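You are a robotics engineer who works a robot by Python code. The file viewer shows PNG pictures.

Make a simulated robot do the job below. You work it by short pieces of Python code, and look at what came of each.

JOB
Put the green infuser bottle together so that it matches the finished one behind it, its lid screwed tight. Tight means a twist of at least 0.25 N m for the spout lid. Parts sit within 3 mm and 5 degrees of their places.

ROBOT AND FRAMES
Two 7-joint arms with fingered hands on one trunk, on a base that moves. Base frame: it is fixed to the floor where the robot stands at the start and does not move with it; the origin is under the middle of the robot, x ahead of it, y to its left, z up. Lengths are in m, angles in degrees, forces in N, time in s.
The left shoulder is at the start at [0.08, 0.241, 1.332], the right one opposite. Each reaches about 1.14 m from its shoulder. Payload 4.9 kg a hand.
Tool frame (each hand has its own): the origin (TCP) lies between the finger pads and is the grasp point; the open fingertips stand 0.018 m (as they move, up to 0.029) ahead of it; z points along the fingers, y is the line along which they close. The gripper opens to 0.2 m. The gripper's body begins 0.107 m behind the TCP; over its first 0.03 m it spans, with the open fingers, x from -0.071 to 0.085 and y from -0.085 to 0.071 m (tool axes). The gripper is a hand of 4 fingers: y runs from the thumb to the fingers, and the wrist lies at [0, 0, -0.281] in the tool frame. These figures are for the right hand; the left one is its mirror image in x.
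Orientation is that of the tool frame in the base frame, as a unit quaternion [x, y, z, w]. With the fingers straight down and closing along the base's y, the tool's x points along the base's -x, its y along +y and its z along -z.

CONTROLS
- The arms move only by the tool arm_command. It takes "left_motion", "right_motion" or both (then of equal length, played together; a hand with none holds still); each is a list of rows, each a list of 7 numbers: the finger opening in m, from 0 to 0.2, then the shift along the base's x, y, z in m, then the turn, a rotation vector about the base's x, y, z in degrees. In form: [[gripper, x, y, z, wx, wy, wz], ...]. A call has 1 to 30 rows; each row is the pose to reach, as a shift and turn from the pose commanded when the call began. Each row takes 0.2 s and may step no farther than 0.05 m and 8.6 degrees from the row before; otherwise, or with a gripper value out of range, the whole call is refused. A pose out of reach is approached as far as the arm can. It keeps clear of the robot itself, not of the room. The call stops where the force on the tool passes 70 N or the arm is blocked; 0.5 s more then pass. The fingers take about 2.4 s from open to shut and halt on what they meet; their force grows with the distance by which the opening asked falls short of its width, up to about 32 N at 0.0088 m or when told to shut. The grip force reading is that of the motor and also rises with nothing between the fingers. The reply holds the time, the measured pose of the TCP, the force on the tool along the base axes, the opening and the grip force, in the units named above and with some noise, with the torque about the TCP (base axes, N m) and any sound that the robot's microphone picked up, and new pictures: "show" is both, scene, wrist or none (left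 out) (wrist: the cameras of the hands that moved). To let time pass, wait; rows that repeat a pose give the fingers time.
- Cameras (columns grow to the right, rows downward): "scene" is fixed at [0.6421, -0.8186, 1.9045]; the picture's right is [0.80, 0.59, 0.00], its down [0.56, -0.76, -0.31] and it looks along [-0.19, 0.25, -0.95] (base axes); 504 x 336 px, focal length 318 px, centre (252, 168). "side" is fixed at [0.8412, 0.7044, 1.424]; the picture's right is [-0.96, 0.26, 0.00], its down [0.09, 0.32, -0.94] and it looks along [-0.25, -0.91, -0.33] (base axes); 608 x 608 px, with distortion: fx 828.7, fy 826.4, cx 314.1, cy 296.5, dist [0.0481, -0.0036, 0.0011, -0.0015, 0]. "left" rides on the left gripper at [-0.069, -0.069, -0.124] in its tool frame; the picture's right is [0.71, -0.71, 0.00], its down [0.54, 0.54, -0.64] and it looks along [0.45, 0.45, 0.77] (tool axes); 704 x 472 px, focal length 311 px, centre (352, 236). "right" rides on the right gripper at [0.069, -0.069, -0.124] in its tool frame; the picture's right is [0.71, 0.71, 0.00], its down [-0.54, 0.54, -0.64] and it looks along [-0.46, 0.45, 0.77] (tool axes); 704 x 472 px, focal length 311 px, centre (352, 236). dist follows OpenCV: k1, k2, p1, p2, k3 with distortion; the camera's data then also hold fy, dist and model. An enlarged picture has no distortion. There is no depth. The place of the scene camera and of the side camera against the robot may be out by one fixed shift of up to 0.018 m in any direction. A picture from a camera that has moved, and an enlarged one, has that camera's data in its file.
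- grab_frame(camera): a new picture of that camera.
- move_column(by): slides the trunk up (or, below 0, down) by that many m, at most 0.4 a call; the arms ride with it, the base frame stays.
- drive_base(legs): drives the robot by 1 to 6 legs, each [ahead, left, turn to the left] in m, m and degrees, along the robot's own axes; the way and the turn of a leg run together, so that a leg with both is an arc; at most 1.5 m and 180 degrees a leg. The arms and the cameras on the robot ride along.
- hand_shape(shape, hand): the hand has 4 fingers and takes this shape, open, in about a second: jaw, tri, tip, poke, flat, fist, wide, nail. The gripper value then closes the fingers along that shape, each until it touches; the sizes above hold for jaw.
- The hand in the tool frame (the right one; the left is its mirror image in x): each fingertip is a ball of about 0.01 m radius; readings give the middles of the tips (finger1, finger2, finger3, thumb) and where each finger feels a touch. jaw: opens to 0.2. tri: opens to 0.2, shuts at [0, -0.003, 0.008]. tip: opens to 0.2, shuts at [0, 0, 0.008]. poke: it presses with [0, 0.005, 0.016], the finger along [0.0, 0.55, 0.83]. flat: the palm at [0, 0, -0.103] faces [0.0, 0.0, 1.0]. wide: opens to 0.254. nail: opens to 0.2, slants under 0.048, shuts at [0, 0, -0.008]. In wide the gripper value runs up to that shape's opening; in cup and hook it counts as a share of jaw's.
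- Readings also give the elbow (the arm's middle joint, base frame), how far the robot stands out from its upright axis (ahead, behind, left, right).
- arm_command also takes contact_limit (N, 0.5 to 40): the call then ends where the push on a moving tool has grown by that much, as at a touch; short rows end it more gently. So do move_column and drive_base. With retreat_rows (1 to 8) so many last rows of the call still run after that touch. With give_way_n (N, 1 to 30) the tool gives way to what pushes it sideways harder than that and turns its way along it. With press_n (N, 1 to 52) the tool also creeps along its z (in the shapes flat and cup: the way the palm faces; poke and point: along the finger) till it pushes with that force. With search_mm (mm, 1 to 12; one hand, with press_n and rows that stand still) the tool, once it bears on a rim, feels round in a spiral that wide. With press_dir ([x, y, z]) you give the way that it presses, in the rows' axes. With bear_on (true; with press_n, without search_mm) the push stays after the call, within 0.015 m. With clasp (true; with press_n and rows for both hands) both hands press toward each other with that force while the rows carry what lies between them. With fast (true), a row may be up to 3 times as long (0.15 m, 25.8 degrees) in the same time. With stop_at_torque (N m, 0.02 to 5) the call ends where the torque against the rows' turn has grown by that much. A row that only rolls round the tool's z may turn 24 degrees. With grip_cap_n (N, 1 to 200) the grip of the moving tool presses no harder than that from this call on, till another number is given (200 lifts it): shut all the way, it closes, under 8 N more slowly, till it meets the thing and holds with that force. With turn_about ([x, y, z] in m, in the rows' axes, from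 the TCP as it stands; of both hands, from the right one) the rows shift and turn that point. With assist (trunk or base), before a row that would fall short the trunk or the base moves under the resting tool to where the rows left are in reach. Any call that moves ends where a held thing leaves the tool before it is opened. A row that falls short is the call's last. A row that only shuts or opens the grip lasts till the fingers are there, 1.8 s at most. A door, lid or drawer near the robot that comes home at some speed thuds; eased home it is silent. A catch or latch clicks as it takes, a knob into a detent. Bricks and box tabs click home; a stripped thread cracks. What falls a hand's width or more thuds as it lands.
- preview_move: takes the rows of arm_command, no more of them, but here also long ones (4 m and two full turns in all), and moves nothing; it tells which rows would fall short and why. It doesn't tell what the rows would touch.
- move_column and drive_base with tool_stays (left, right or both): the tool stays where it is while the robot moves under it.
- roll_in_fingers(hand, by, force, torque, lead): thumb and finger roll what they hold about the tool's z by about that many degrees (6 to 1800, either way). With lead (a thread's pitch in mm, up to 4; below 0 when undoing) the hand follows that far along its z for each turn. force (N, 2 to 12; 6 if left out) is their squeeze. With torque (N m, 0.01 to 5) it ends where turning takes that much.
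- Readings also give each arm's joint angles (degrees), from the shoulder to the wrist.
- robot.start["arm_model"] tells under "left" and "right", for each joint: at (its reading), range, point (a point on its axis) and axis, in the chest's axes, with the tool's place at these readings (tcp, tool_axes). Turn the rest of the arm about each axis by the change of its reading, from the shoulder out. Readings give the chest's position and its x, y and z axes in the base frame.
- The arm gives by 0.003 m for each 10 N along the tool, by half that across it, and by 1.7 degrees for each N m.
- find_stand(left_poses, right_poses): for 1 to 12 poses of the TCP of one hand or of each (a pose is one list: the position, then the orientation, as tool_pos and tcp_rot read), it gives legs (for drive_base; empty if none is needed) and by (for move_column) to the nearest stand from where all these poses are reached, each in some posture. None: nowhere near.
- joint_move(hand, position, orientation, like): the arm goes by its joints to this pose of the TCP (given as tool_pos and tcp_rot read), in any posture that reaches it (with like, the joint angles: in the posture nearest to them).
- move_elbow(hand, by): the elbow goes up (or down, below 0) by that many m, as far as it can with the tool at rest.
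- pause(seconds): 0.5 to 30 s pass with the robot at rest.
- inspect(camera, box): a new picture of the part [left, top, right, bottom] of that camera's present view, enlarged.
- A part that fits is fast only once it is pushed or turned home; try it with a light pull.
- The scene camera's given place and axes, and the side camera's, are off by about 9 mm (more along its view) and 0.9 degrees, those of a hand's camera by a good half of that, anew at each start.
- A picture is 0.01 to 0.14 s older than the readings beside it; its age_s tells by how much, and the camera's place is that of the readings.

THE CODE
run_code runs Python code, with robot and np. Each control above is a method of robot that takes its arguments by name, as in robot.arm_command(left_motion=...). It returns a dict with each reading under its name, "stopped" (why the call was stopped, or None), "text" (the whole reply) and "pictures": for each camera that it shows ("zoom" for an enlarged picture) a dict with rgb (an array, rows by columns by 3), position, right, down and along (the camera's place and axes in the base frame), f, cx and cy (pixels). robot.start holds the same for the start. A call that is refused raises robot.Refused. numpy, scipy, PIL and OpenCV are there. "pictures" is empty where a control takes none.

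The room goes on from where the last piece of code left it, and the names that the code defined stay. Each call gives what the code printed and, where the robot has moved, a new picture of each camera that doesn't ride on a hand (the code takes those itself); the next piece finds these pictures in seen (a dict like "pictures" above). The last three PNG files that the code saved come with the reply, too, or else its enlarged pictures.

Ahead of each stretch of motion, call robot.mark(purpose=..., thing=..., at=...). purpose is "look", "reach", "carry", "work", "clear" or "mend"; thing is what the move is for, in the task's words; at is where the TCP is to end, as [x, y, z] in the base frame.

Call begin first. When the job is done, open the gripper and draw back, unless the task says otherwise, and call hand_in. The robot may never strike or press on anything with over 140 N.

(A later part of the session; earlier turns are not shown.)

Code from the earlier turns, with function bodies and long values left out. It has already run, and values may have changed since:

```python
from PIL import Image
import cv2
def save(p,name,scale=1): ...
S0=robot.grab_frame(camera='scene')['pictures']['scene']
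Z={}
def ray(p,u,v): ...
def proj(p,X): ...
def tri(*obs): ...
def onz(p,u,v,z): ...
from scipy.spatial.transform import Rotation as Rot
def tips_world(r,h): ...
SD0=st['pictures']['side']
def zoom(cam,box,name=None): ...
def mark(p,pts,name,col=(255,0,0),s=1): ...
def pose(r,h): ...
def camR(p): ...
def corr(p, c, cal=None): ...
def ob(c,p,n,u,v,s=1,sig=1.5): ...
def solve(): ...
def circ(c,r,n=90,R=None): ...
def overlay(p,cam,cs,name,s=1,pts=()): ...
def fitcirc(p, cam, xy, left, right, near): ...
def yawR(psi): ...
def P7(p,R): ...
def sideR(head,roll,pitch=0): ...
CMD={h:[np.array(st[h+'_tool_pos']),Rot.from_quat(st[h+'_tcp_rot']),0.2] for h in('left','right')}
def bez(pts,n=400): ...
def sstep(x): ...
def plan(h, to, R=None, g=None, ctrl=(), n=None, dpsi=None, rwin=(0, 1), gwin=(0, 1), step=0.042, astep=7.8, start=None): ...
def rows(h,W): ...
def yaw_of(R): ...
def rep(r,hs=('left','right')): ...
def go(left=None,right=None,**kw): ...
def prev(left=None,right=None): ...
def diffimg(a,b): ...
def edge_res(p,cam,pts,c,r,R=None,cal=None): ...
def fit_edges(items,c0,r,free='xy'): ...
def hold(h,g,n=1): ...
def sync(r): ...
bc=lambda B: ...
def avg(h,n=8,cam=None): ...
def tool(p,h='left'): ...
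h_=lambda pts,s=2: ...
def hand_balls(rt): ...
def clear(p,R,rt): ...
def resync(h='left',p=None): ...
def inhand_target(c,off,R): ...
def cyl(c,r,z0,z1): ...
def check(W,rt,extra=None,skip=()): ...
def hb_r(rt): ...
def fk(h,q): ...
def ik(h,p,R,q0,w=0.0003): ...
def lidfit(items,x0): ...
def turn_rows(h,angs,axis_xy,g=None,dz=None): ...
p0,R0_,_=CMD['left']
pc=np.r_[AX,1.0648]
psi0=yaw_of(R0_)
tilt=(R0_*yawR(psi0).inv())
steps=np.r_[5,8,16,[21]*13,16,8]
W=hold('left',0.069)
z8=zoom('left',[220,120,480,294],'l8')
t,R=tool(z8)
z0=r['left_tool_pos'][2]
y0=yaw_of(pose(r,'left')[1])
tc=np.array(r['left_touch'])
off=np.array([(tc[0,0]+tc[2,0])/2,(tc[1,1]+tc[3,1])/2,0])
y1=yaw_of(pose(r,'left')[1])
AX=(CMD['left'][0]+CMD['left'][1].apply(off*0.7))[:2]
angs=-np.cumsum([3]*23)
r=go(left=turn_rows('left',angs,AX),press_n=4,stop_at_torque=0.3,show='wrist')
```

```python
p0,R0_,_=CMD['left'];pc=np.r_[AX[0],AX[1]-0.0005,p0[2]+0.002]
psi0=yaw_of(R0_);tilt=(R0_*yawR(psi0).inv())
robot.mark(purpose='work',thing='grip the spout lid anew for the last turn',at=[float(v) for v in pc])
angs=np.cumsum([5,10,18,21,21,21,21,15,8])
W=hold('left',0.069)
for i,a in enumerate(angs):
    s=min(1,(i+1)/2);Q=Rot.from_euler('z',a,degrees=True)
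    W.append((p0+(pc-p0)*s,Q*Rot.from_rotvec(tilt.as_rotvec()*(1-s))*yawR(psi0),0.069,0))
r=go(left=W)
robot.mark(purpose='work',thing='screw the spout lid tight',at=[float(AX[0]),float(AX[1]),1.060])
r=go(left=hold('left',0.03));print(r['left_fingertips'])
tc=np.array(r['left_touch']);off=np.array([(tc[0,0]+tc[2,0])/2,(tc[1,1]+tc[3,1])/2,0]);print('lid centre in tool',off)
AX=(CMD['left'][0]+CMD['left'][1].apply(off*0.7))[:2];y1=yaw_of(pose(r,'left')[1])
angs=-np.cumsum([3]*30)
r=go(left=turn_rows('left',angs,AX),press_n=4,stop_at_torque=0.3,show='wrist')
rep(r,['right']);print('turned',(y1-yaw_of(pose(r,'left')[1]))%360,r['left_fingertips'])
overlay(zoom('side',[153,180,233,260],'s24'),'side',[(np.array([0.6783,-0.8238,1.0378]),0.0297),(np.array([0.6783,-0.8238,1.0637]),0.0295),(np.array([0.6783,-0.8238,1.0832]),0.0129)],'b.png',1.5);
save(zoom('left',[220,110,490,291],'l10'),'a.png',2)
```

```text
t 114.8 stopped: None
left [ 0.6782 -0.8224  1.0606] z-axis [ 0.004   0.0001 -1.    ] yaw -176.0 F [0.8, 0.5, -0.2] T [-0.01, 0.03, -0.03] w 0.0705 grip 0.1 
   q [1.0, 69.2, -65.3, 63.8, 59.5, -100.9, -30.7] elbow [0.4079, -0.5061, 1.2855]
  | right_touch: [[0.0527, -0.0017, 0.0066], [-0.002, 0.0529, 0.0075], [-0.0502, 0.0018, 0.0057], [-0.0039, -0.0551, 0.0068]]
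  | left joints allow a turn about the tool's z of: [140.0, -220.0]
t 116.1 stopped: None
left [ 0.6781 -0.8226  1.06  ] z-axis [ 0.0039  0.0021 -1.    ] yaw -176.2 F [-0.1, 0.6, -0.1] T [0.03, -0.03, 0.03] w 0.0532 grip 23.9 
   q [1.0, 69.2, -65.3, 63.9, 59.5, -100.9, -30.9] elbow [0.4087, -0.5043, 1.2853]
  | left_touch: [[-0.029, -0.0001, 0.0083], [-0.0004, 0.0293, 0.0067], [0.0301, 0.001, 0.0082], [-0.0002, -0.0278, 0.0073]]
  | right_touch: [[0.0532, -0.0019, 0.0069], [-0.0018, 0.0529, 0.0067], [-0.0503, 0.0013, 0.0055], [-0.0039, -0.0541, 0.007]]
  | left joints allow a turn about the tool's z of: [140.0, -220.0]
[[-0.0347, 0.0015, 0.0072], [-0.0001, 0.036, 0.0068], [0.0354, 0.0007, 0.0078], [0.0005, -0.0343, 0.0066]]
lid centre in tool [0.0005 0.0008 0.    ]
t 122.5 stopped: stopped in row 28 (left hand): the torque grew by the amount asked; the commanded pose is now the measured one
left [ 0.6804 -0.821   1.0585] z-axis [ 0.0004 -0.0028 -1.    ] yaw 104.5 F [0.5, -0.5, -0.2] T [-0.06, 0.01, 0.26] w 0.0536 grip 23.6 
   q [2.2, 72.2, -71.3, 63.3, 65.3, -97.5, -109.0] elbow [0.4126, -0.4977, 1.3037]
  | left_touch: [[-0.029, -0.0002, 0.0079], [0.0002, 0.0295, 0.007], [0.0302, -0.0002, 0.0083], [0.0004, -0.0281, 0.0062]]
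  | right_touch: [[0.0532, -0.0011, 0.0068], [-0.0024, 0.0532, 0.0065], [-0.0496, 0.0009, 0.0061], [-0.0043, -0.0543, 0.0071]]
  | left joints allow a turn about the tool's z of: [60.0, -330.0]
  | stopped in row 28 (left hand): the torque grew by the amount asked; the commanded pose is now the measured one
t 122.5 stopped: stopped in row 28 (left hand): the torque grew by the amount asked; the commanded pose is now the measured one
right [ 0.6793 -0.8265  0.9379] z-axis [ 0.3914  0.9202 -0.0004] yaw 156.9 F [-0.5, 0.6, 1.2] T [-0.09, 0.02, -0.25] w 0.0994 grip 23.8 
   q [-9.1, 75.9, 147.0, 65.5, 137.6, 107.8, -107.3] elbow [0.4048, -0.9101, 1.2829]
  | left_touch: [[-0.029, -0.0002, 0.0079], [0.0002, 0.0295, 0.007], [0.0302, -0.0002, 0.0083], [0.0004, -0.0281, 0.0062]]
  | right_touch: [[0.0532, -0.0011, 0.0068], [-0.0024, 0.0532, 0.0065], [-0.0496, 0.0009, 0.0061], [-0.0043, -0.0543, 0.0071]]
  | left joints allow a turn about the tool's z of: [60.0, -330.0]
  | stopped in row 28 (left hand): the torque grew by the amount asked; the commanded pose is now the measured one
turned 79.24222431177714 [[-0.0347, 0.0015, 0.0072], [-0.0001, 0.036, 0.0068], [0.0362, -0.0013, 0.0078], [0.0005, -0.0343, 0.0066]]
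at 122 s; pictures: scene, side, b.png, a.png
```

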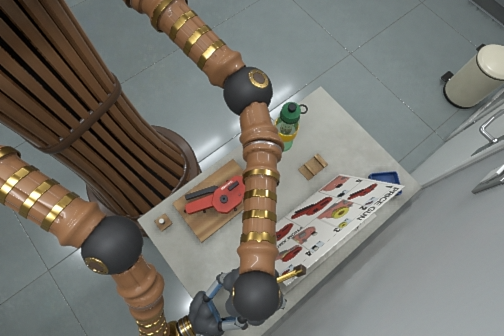

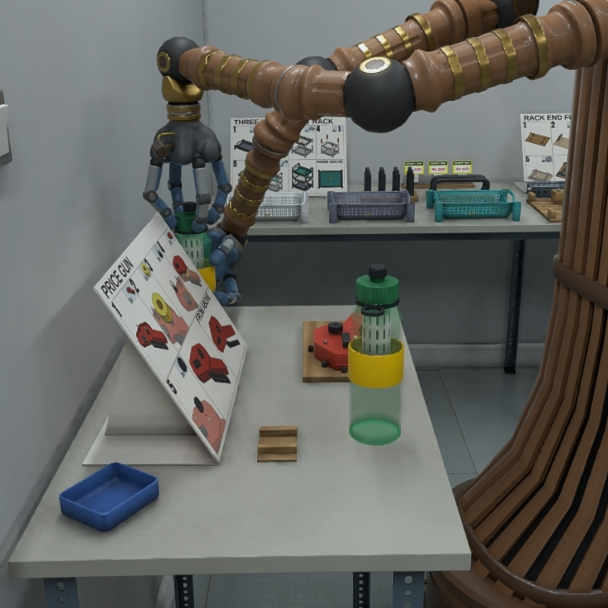

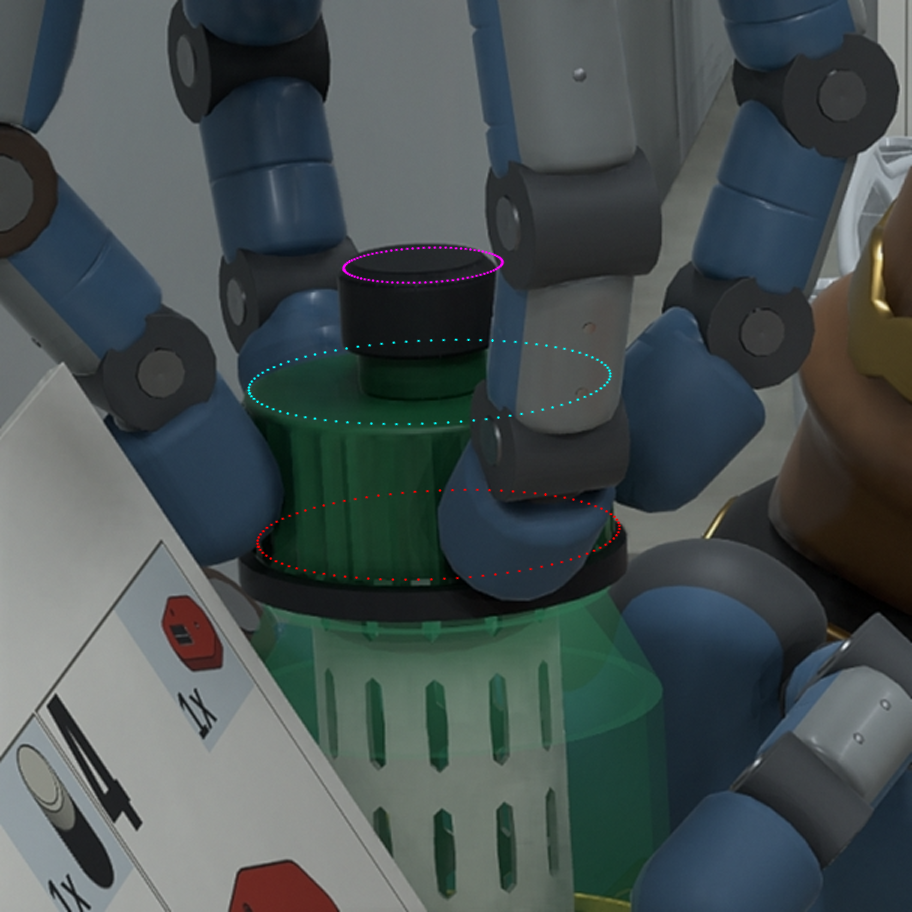

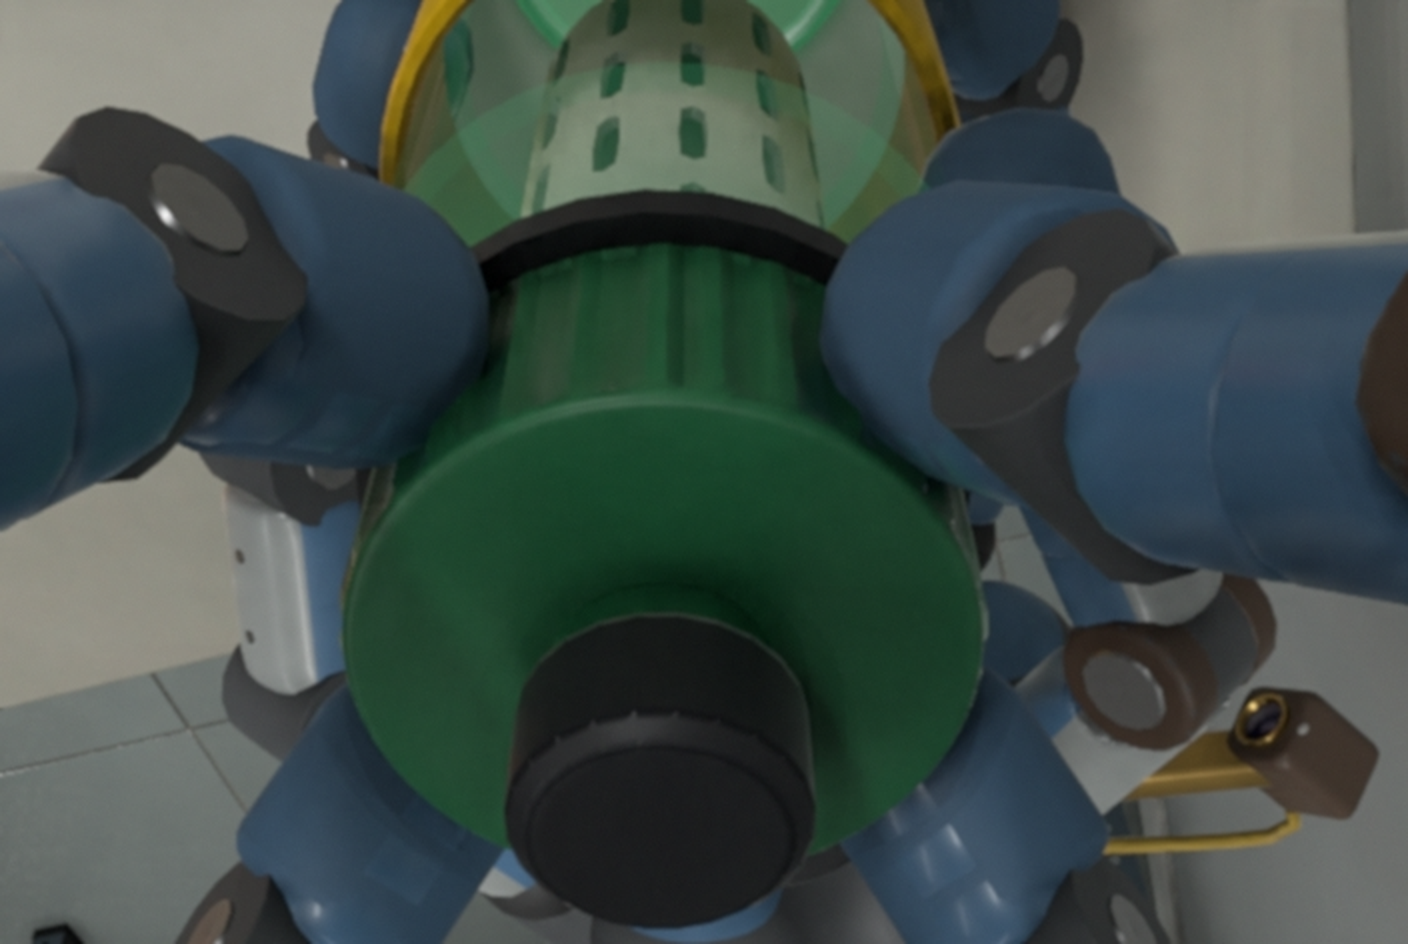

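```python
y1=yaw_of(pose(r,'left')[1])
AX=(CMD['left'][0]+CMD['left'][1].apply(off*0.7))[:2]
r=go(left=turn_rows('left',-np.cumsum([1.0]*6),AX),stop_at_torque=0.13,show='wrist')
rep(r,['right']);print('turned',(y1-yaw_of(pose(r,'left')[1])),r['left_fingertips'])
save(zoom('left',[220,110,490,291],'l11'),'a.png',2)
```

```text
t 123.6 stopped: stopped in row 4 (left hand): the torque grew by the amount asked; the commanded pose is now the measured one
left [ 0.6805 -0.8223  1.0593] z-axis [ 0.  0. -1.] yaw 103.2 F [1.8, 0.2, -0.7] T [0.01, -0.05, 0.25] w 0.0536 grip 23.7 
   q [2.1, 72.3, -71.2, 63.2, 65.3, -97.5, -110.3] elbow [0.4126, -0.4977, 1.3037]
  | left_touch: [[-0.0285, 0.0, 0.0087], [-0.0001, 0.0288, 0.0069], [0.03, 0.0001, 0.0076], [0.0003, -0.0284, 0.0066]]
  | right_touch: [[0.0536, -0.0012, 0.007], [-0.0018, 0.0533, 0.0069], [-0.05, 0.0012, 0.0053], [-0.0039, -0.0542, 0.0073]]
  | left joints allow a turn about the tool's z of: [60.0, -330.0]
  | stopped in row 4 (left hand): the torque grew by the amount asked; the commanded pose is now the measured one
t 123.6 stopped: stopped in row 4 (left hand): the torque grew by the amount asked; the commanded pose is now the measured one
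right [ 0.6794 -0.827   0.9379] z-axis [ 0.4014  0.9159 -0.0001] yaw 156.3 F [-2.6, 0.5, 0.8] T [-0.07, -0.07, -0.23] w 0.0994 grip 23.8 
   q [-9.3, 76.1, 147.3, 66.1, 138.0, 107.7, -107.6] elbow [0.4063, -0.9099, 1.2854]
  | left_touch: [[-0.0285, 0.0, 0.0087], [-0.0001, 0.0288, 0.0069], [0.03, 0.0001, 0.0076], [0.0003, -0.0284, 0.0066]]
  | right_touch: [[0.0536, -0.0012, 0.007], [-0.0018, 0.0533, 0.0069], [-0.05, 0.0012, 0.0053], [-0.0039, -0.0542, 0.0073]]
  | left joints allow a turn about the tool's z of: [60.0, -330.0]
  | stopped in row 4 (left hand): the torque grew by the amount asked; the commanded pose is now the measured one
turned 1.3064036544955968 [[-0.0351, 0.0008, 0.008], [-0.0001, 0.036, 0.0068], [0.0365, -0.0004, 0.0083], [-0.0003, -0.0351, 0.007]]
at 124 s; pictures: scene, side, a.png
```

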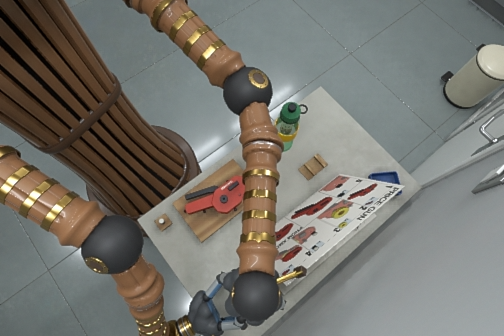

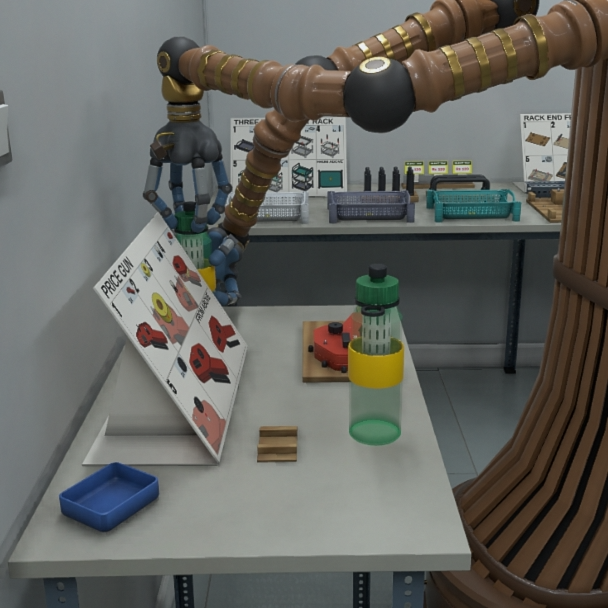

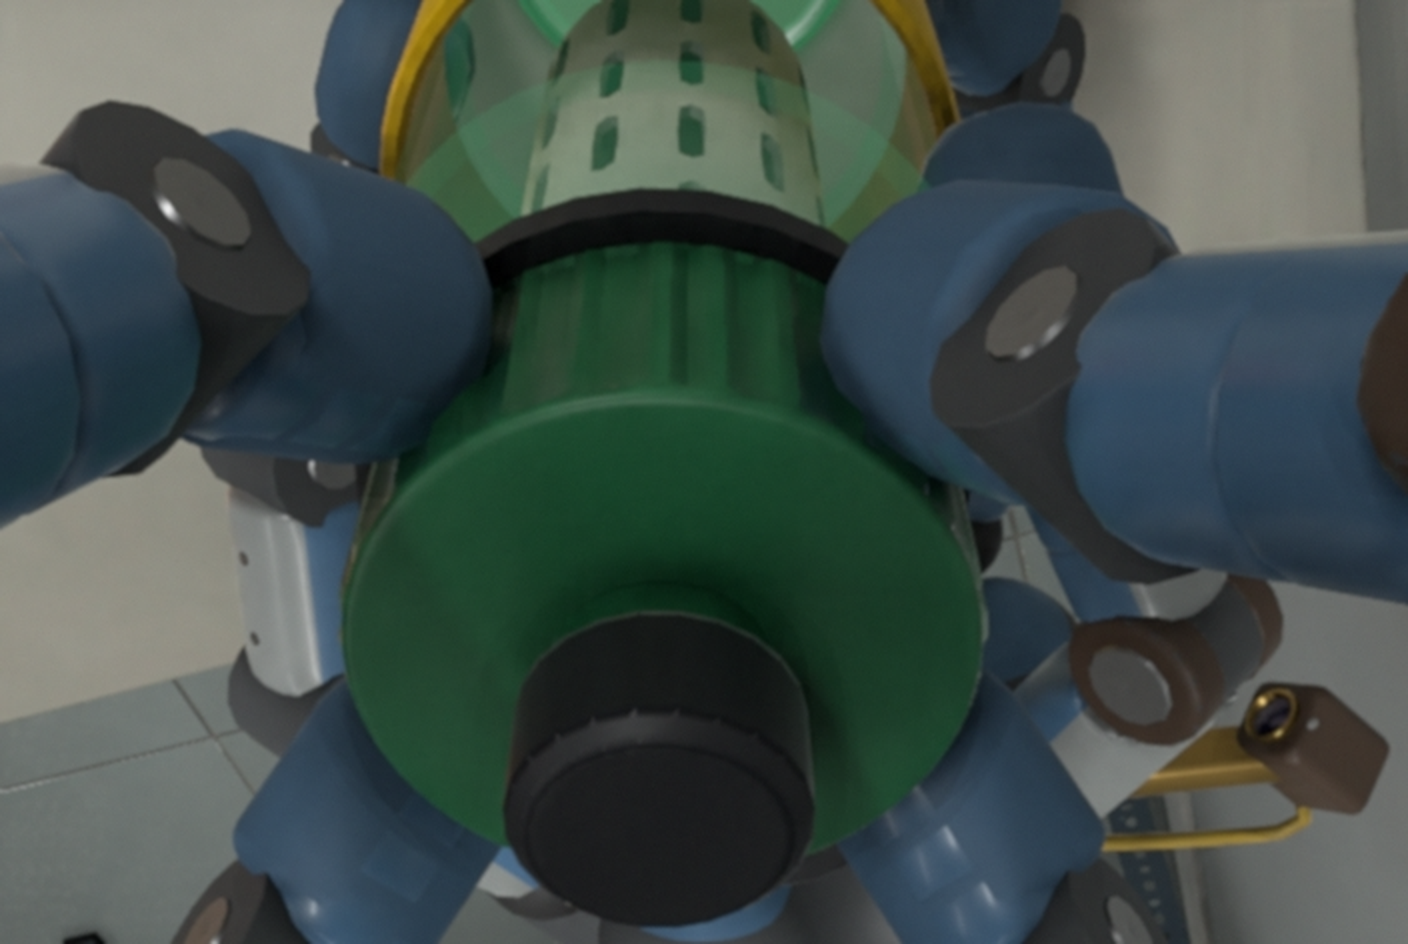

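```python
AX=(CMD['left'][0]+CMD['left'][1].apply(off*0.7))[:2]
r=go(left=turn_rows('left',[-1,-2,-2,-2,-2],AX))
rep(r,['right']);r_t=r
```

```text
t 125.1 stopped: None
left [ 0.6808 -0.8222  1.0593] z-axis [ 0.0044 -0.001  -1.    ] yaw 101.6 F [2.4, -1.0, -0.7] T [-0.03, -0.04, 0.41] w 0.0536 grip 23.8 
   q [2.2, 72.3, -71.3, 63.2, 65.4, -97.4, -111.9] elbow [0.4114, -0.4997, 1.3034]
  | left_touch: [[-0.0287, -0.0004, 0.0078], [0.0001, 0.0283, 0.007], [0.0297, 0.0009, 0.0081], [0.0004, -0.0285, 0.0075]]
  | right_touch: [[0.0529, -0.001, 0.0069], [-0.0017, 0.0532, 0.0064], [-0.0494, 0.0015, 0.0061], [-0.0039, -0.0534, 0.0068]]
  | left joints allow a turn about the tool's z of: [60.0, -330.0]
t 125.1 stopped: None
right [ 0.6787 -0.8279  0.9383] z-axis [0.4045 0.9145 0.    ] yaw 156.1 F [-2.4, -0.4, 1.2] T [-0.09, -0.07, -0.44] w 0.0994 grip 24.1 
   q [-9.3, 76.2, 147.4, 66.4, 138.1, 107.6, -107.7] elbow [0.404, -0.9086, 1.289]
  | left_touch: [[-0.0287, -0.0004, 0.0078], [0.0001, 0.0283, 0.007], [0.0297, 0.0009, 0.0081], [0.0004, -0.0285, 0.0075]]
  | right_touch: [[0.0529, -0.001, 0.0069], [-0.0017, 0.0532, 0.0064], [-0.0494, 0.0015, 0.0061], [-0.0039, -0.0534, 0.0068]]
  | left joints allow a turn about the tool's z of: [60.0, -330.0]
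at 125 s; pictures: scene, side
```

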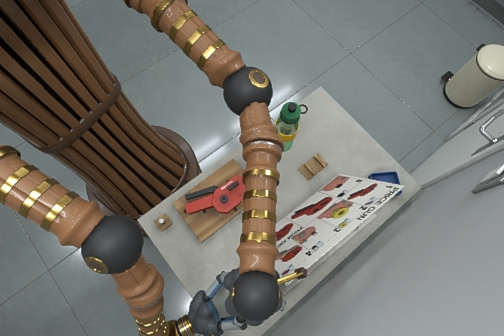

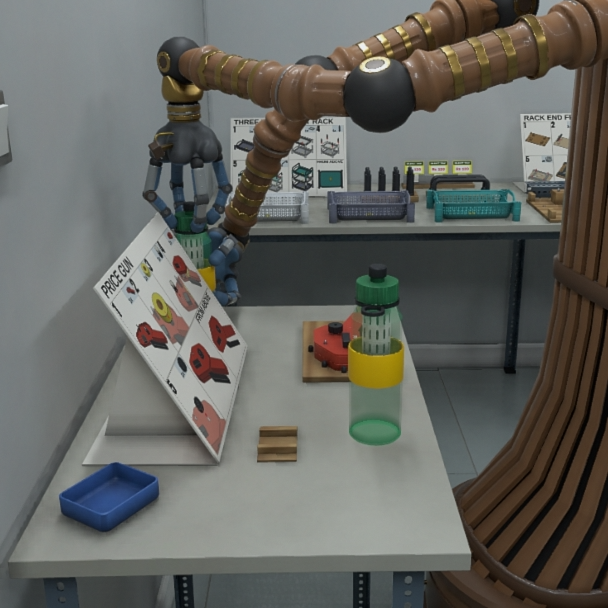

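```python
pL=CMD['left'][0].copy();RL=CMD['left'][1]
CMD['right'][0],CMD['right'][1]=pose(r,'right');pR=CMD['right'][0].copy();RR=CMD['right'][1];fw=RR.apply([0,0,1])
endL=pL+[-0.05,0.05,0.18];endR=pR-fw*0.13+[0.015,0,0.0]
WL=hold('left',0.078)+plan('left',endL,g=0.11,ctrl=[pL+[0,0,0.12]],start=(pL,RL,0.078),n=12,gwin=(0.4,1))
WR=hold('right',0.08,2)+[(pR,RR,g,0) for g in(0.115,0.135,0.15,0.15)]+plan('right',endR,ctrl=[pR-fw*0.08],start=(pR,RR,0.15),n=7)
check(WL,None,skip=['infuser','body'])
txt=robot.preview_move(left_motion=rows('left',WL),right_motion=rows('right',WR))['text'];print(txt)
if txt.startswith('every row'):
    robot.mark(purpose='clear',thing='finished infuser bottle',at=[float(v) for v in endL])
    r=go(left=WL,right=WR,show='wrist')
    save(r['pictures']['right'],'c.png',2)
    save(zoom('side',[135,190,265,320],'e1'),'a.png',1.5)
    save(zoom('left',[170,60,540,308],'e2'),'b.png',2)
```

```text
13 rows {'sign': (0.0334, 0), 'model': (0.3817, 12)}
every row is in reach
left fingertips at the last pose, as now bent (base frame): [[0.623, -0.738, 1.23], [0.595, -0.779, 1.231], [0.638, -0.807, 1.23], [0.664, -0.766, 1.231]]
right fingertips at the last pose, as now bent (base frame): [[0.684, -0.955, 0.903], [0.602, -0.92, 0.903], [0.604, -0.921, 0.974], [0.682, -0.954, 0.981]]
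t 129.7 stopped: None
left [ 0.6293 -0.7711  1.2379] z-axis [ 0.0015 -0.0013 -1.    ] yaw 100.9 F [-0.8, 0.2, 0.0] T [-0.01, -0.01, 0.03] w 0.1097 grip 0.0 
   q [13.0, 90.2, -77.4, 80.4, 87.8, -102.3, -101.8] elbow [0.4292, -0.4157, 1.4348]
right [ 0.6411 -0.9445  0.939 ] z-axis [0.3965 0.918  0.0015] yaw 156.7 F [-0.7, -0.4, -0.6] T [0.0, 0.02, 0.03] w 0.1492 grip 0.1 
   q [-0.7, 74.1, 141.6, 66.0, 133.7, 116.3, -108.2] elbow [0.4037, -0.9796, 1.2717]
  | left joints allow a turn about the tool's z of: [60.0, -270.0]
  | right joints allow a turn about the tool's z of: [280.0, -60.0]
at 130 s; pictures: scene, side, c.png, a.png, b.png
```

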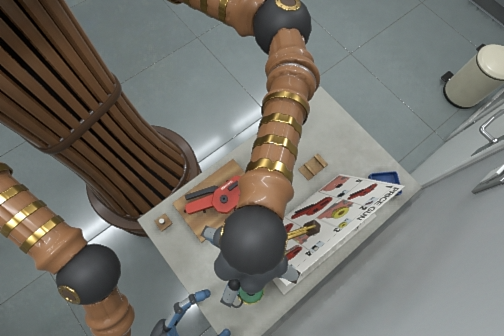

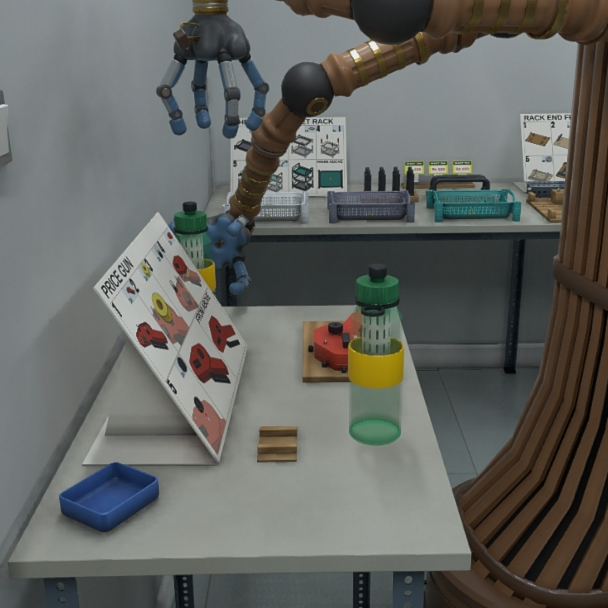

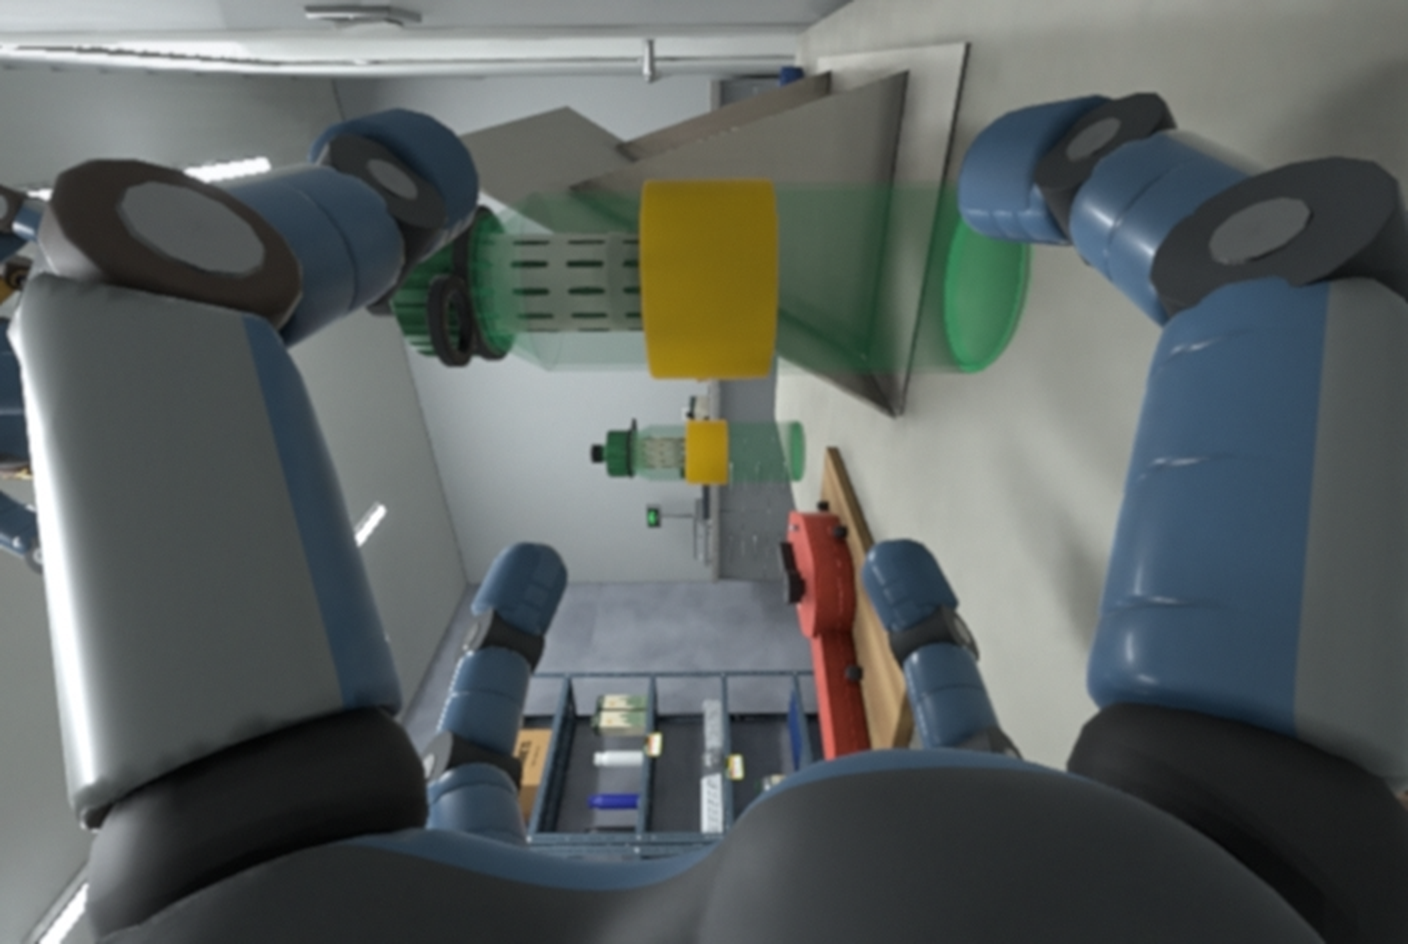

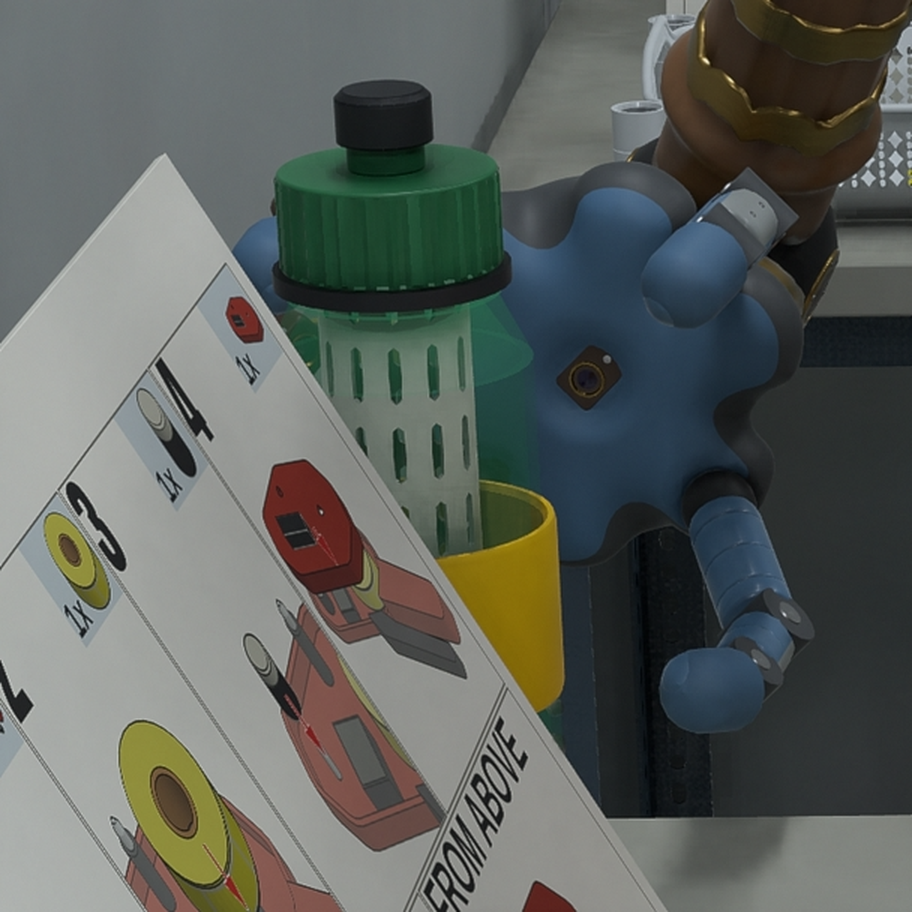

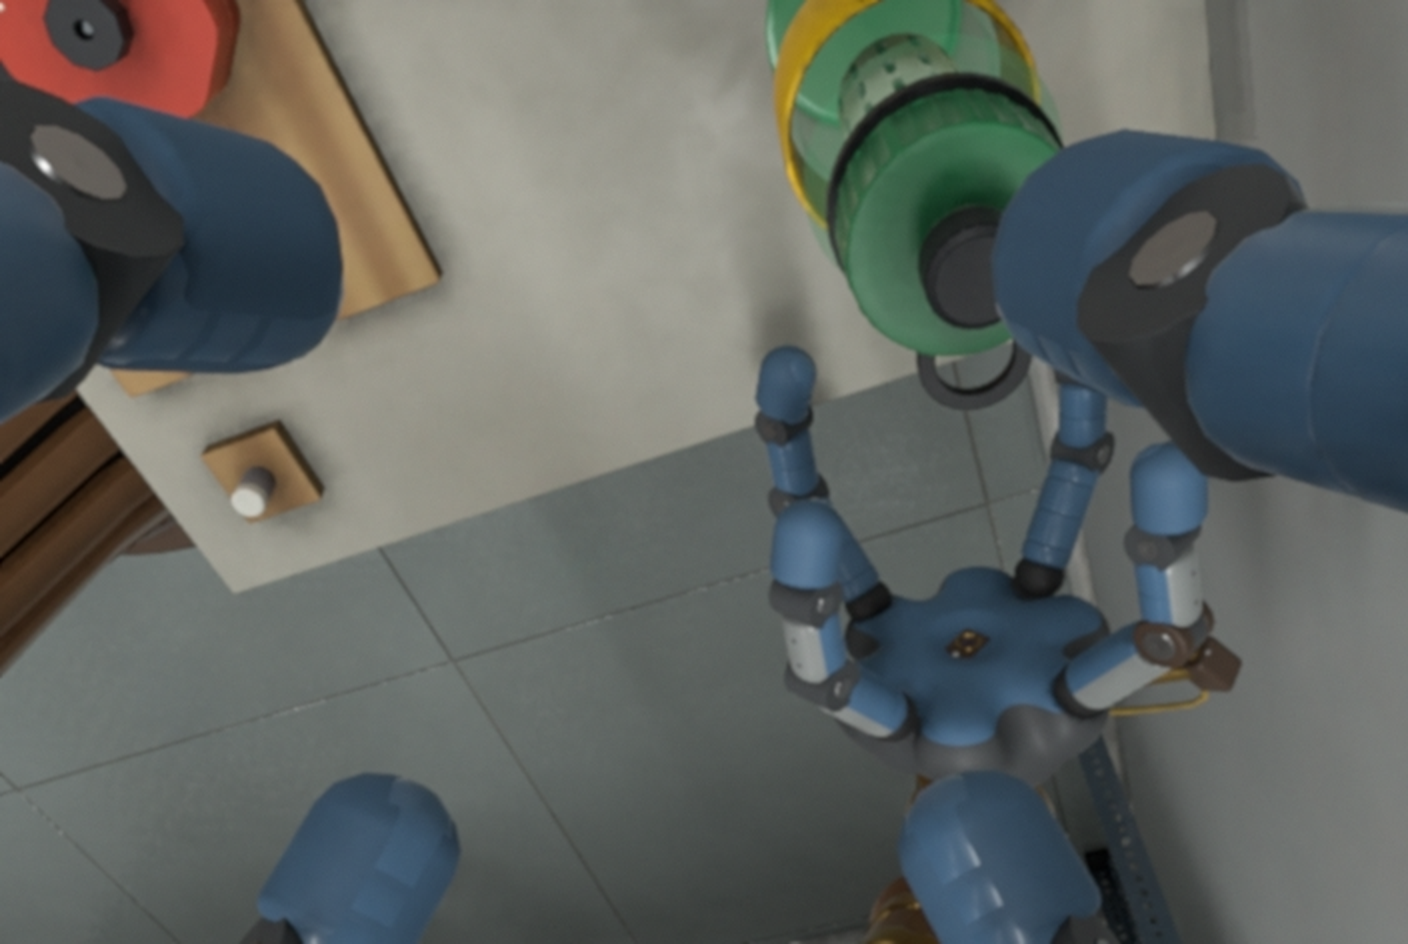

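```python
ze=Z['e1'];B=np.array([0.679,-0.823])
for n,m,a in[('button',1.0832,(334,432,107)),('lid top',1.0637,(275,499,205)),('lid bottom',1.0378,(279,503,290)),('ring bottom',1.0327,(274,512,308))]:
    print(n,'model',m,fitcirc(ze,'side',B,*[v/1.5 for v in a]))
print('sleeve top, model 0.9664',fit_edges([(ze,'side',h_([(556,512),(480,481),(520,487),(480,554),(530,538)],1.5))],[*B,0.966],0.0401,'xz'))
overlay(ze,'side',[(np.r_[B,z],rr) for z,rr in[(1.0832,.0129),(1.0637,.0297),(1.0327,.032),(0.9664,.0401),(0.9158,.0404)]],'a.png',1.5)
sdn=robot.grab_frame(camera='side')['pictures']['side'];scn=robot.grab_frame(camera='scene')['pictures']['scene']
Image.fromarray(np.hstack([cv2.resize(diffimg(scn['rgb'],S0['rgb']),(912,608)),diffimg(sdn['rgb'],SD0['rgb'])])).save('d.png')
save(zoom('side',[325,255,425,355],'fin2'),'e.png')
```

```text
button model 1.0832 z 1.0825  D 0.0259  du 0.7
lid top model 1.0637 z 1.0601  D 0.0594  du 1.1
lid bottom model 1.0378 z 1.0371  D 0.0597  du 1.7
ring bottom model 1.0327 z 1.0327  D 0.0635  du 1.0
sleeve top, model 0.9664 (array([ 0.6792, -0.823 ,  0.9647,  0.0401]), 0.38)
at 130 s; pictures: a.png, d.png, e.png
```

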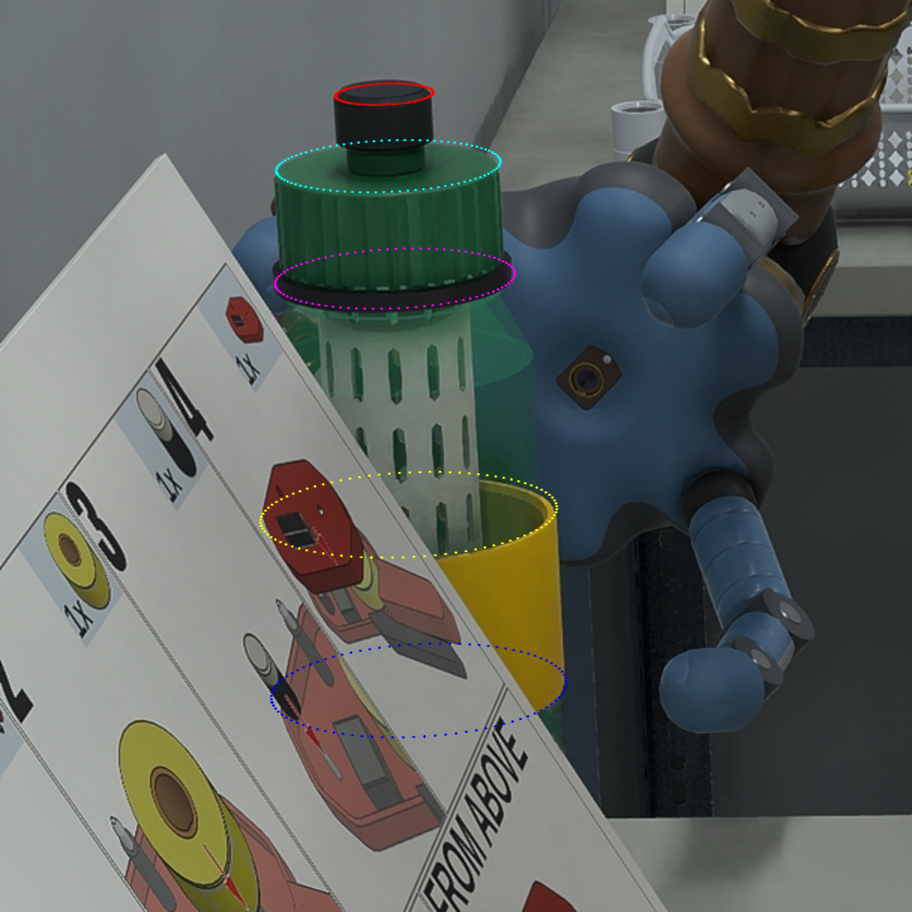

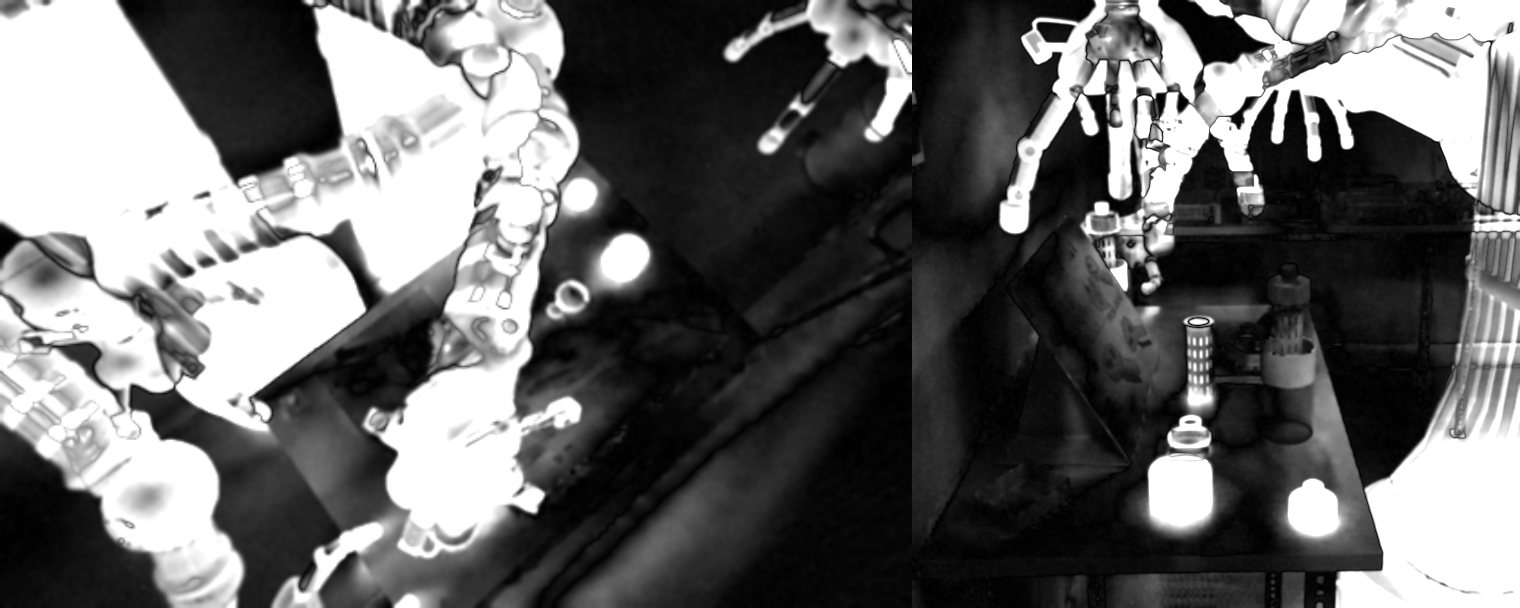

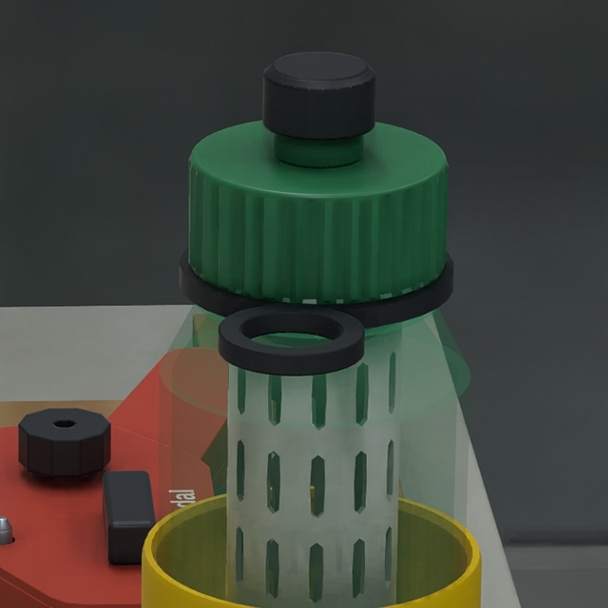

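Request:
hand_in()

```text
Handed in.
```

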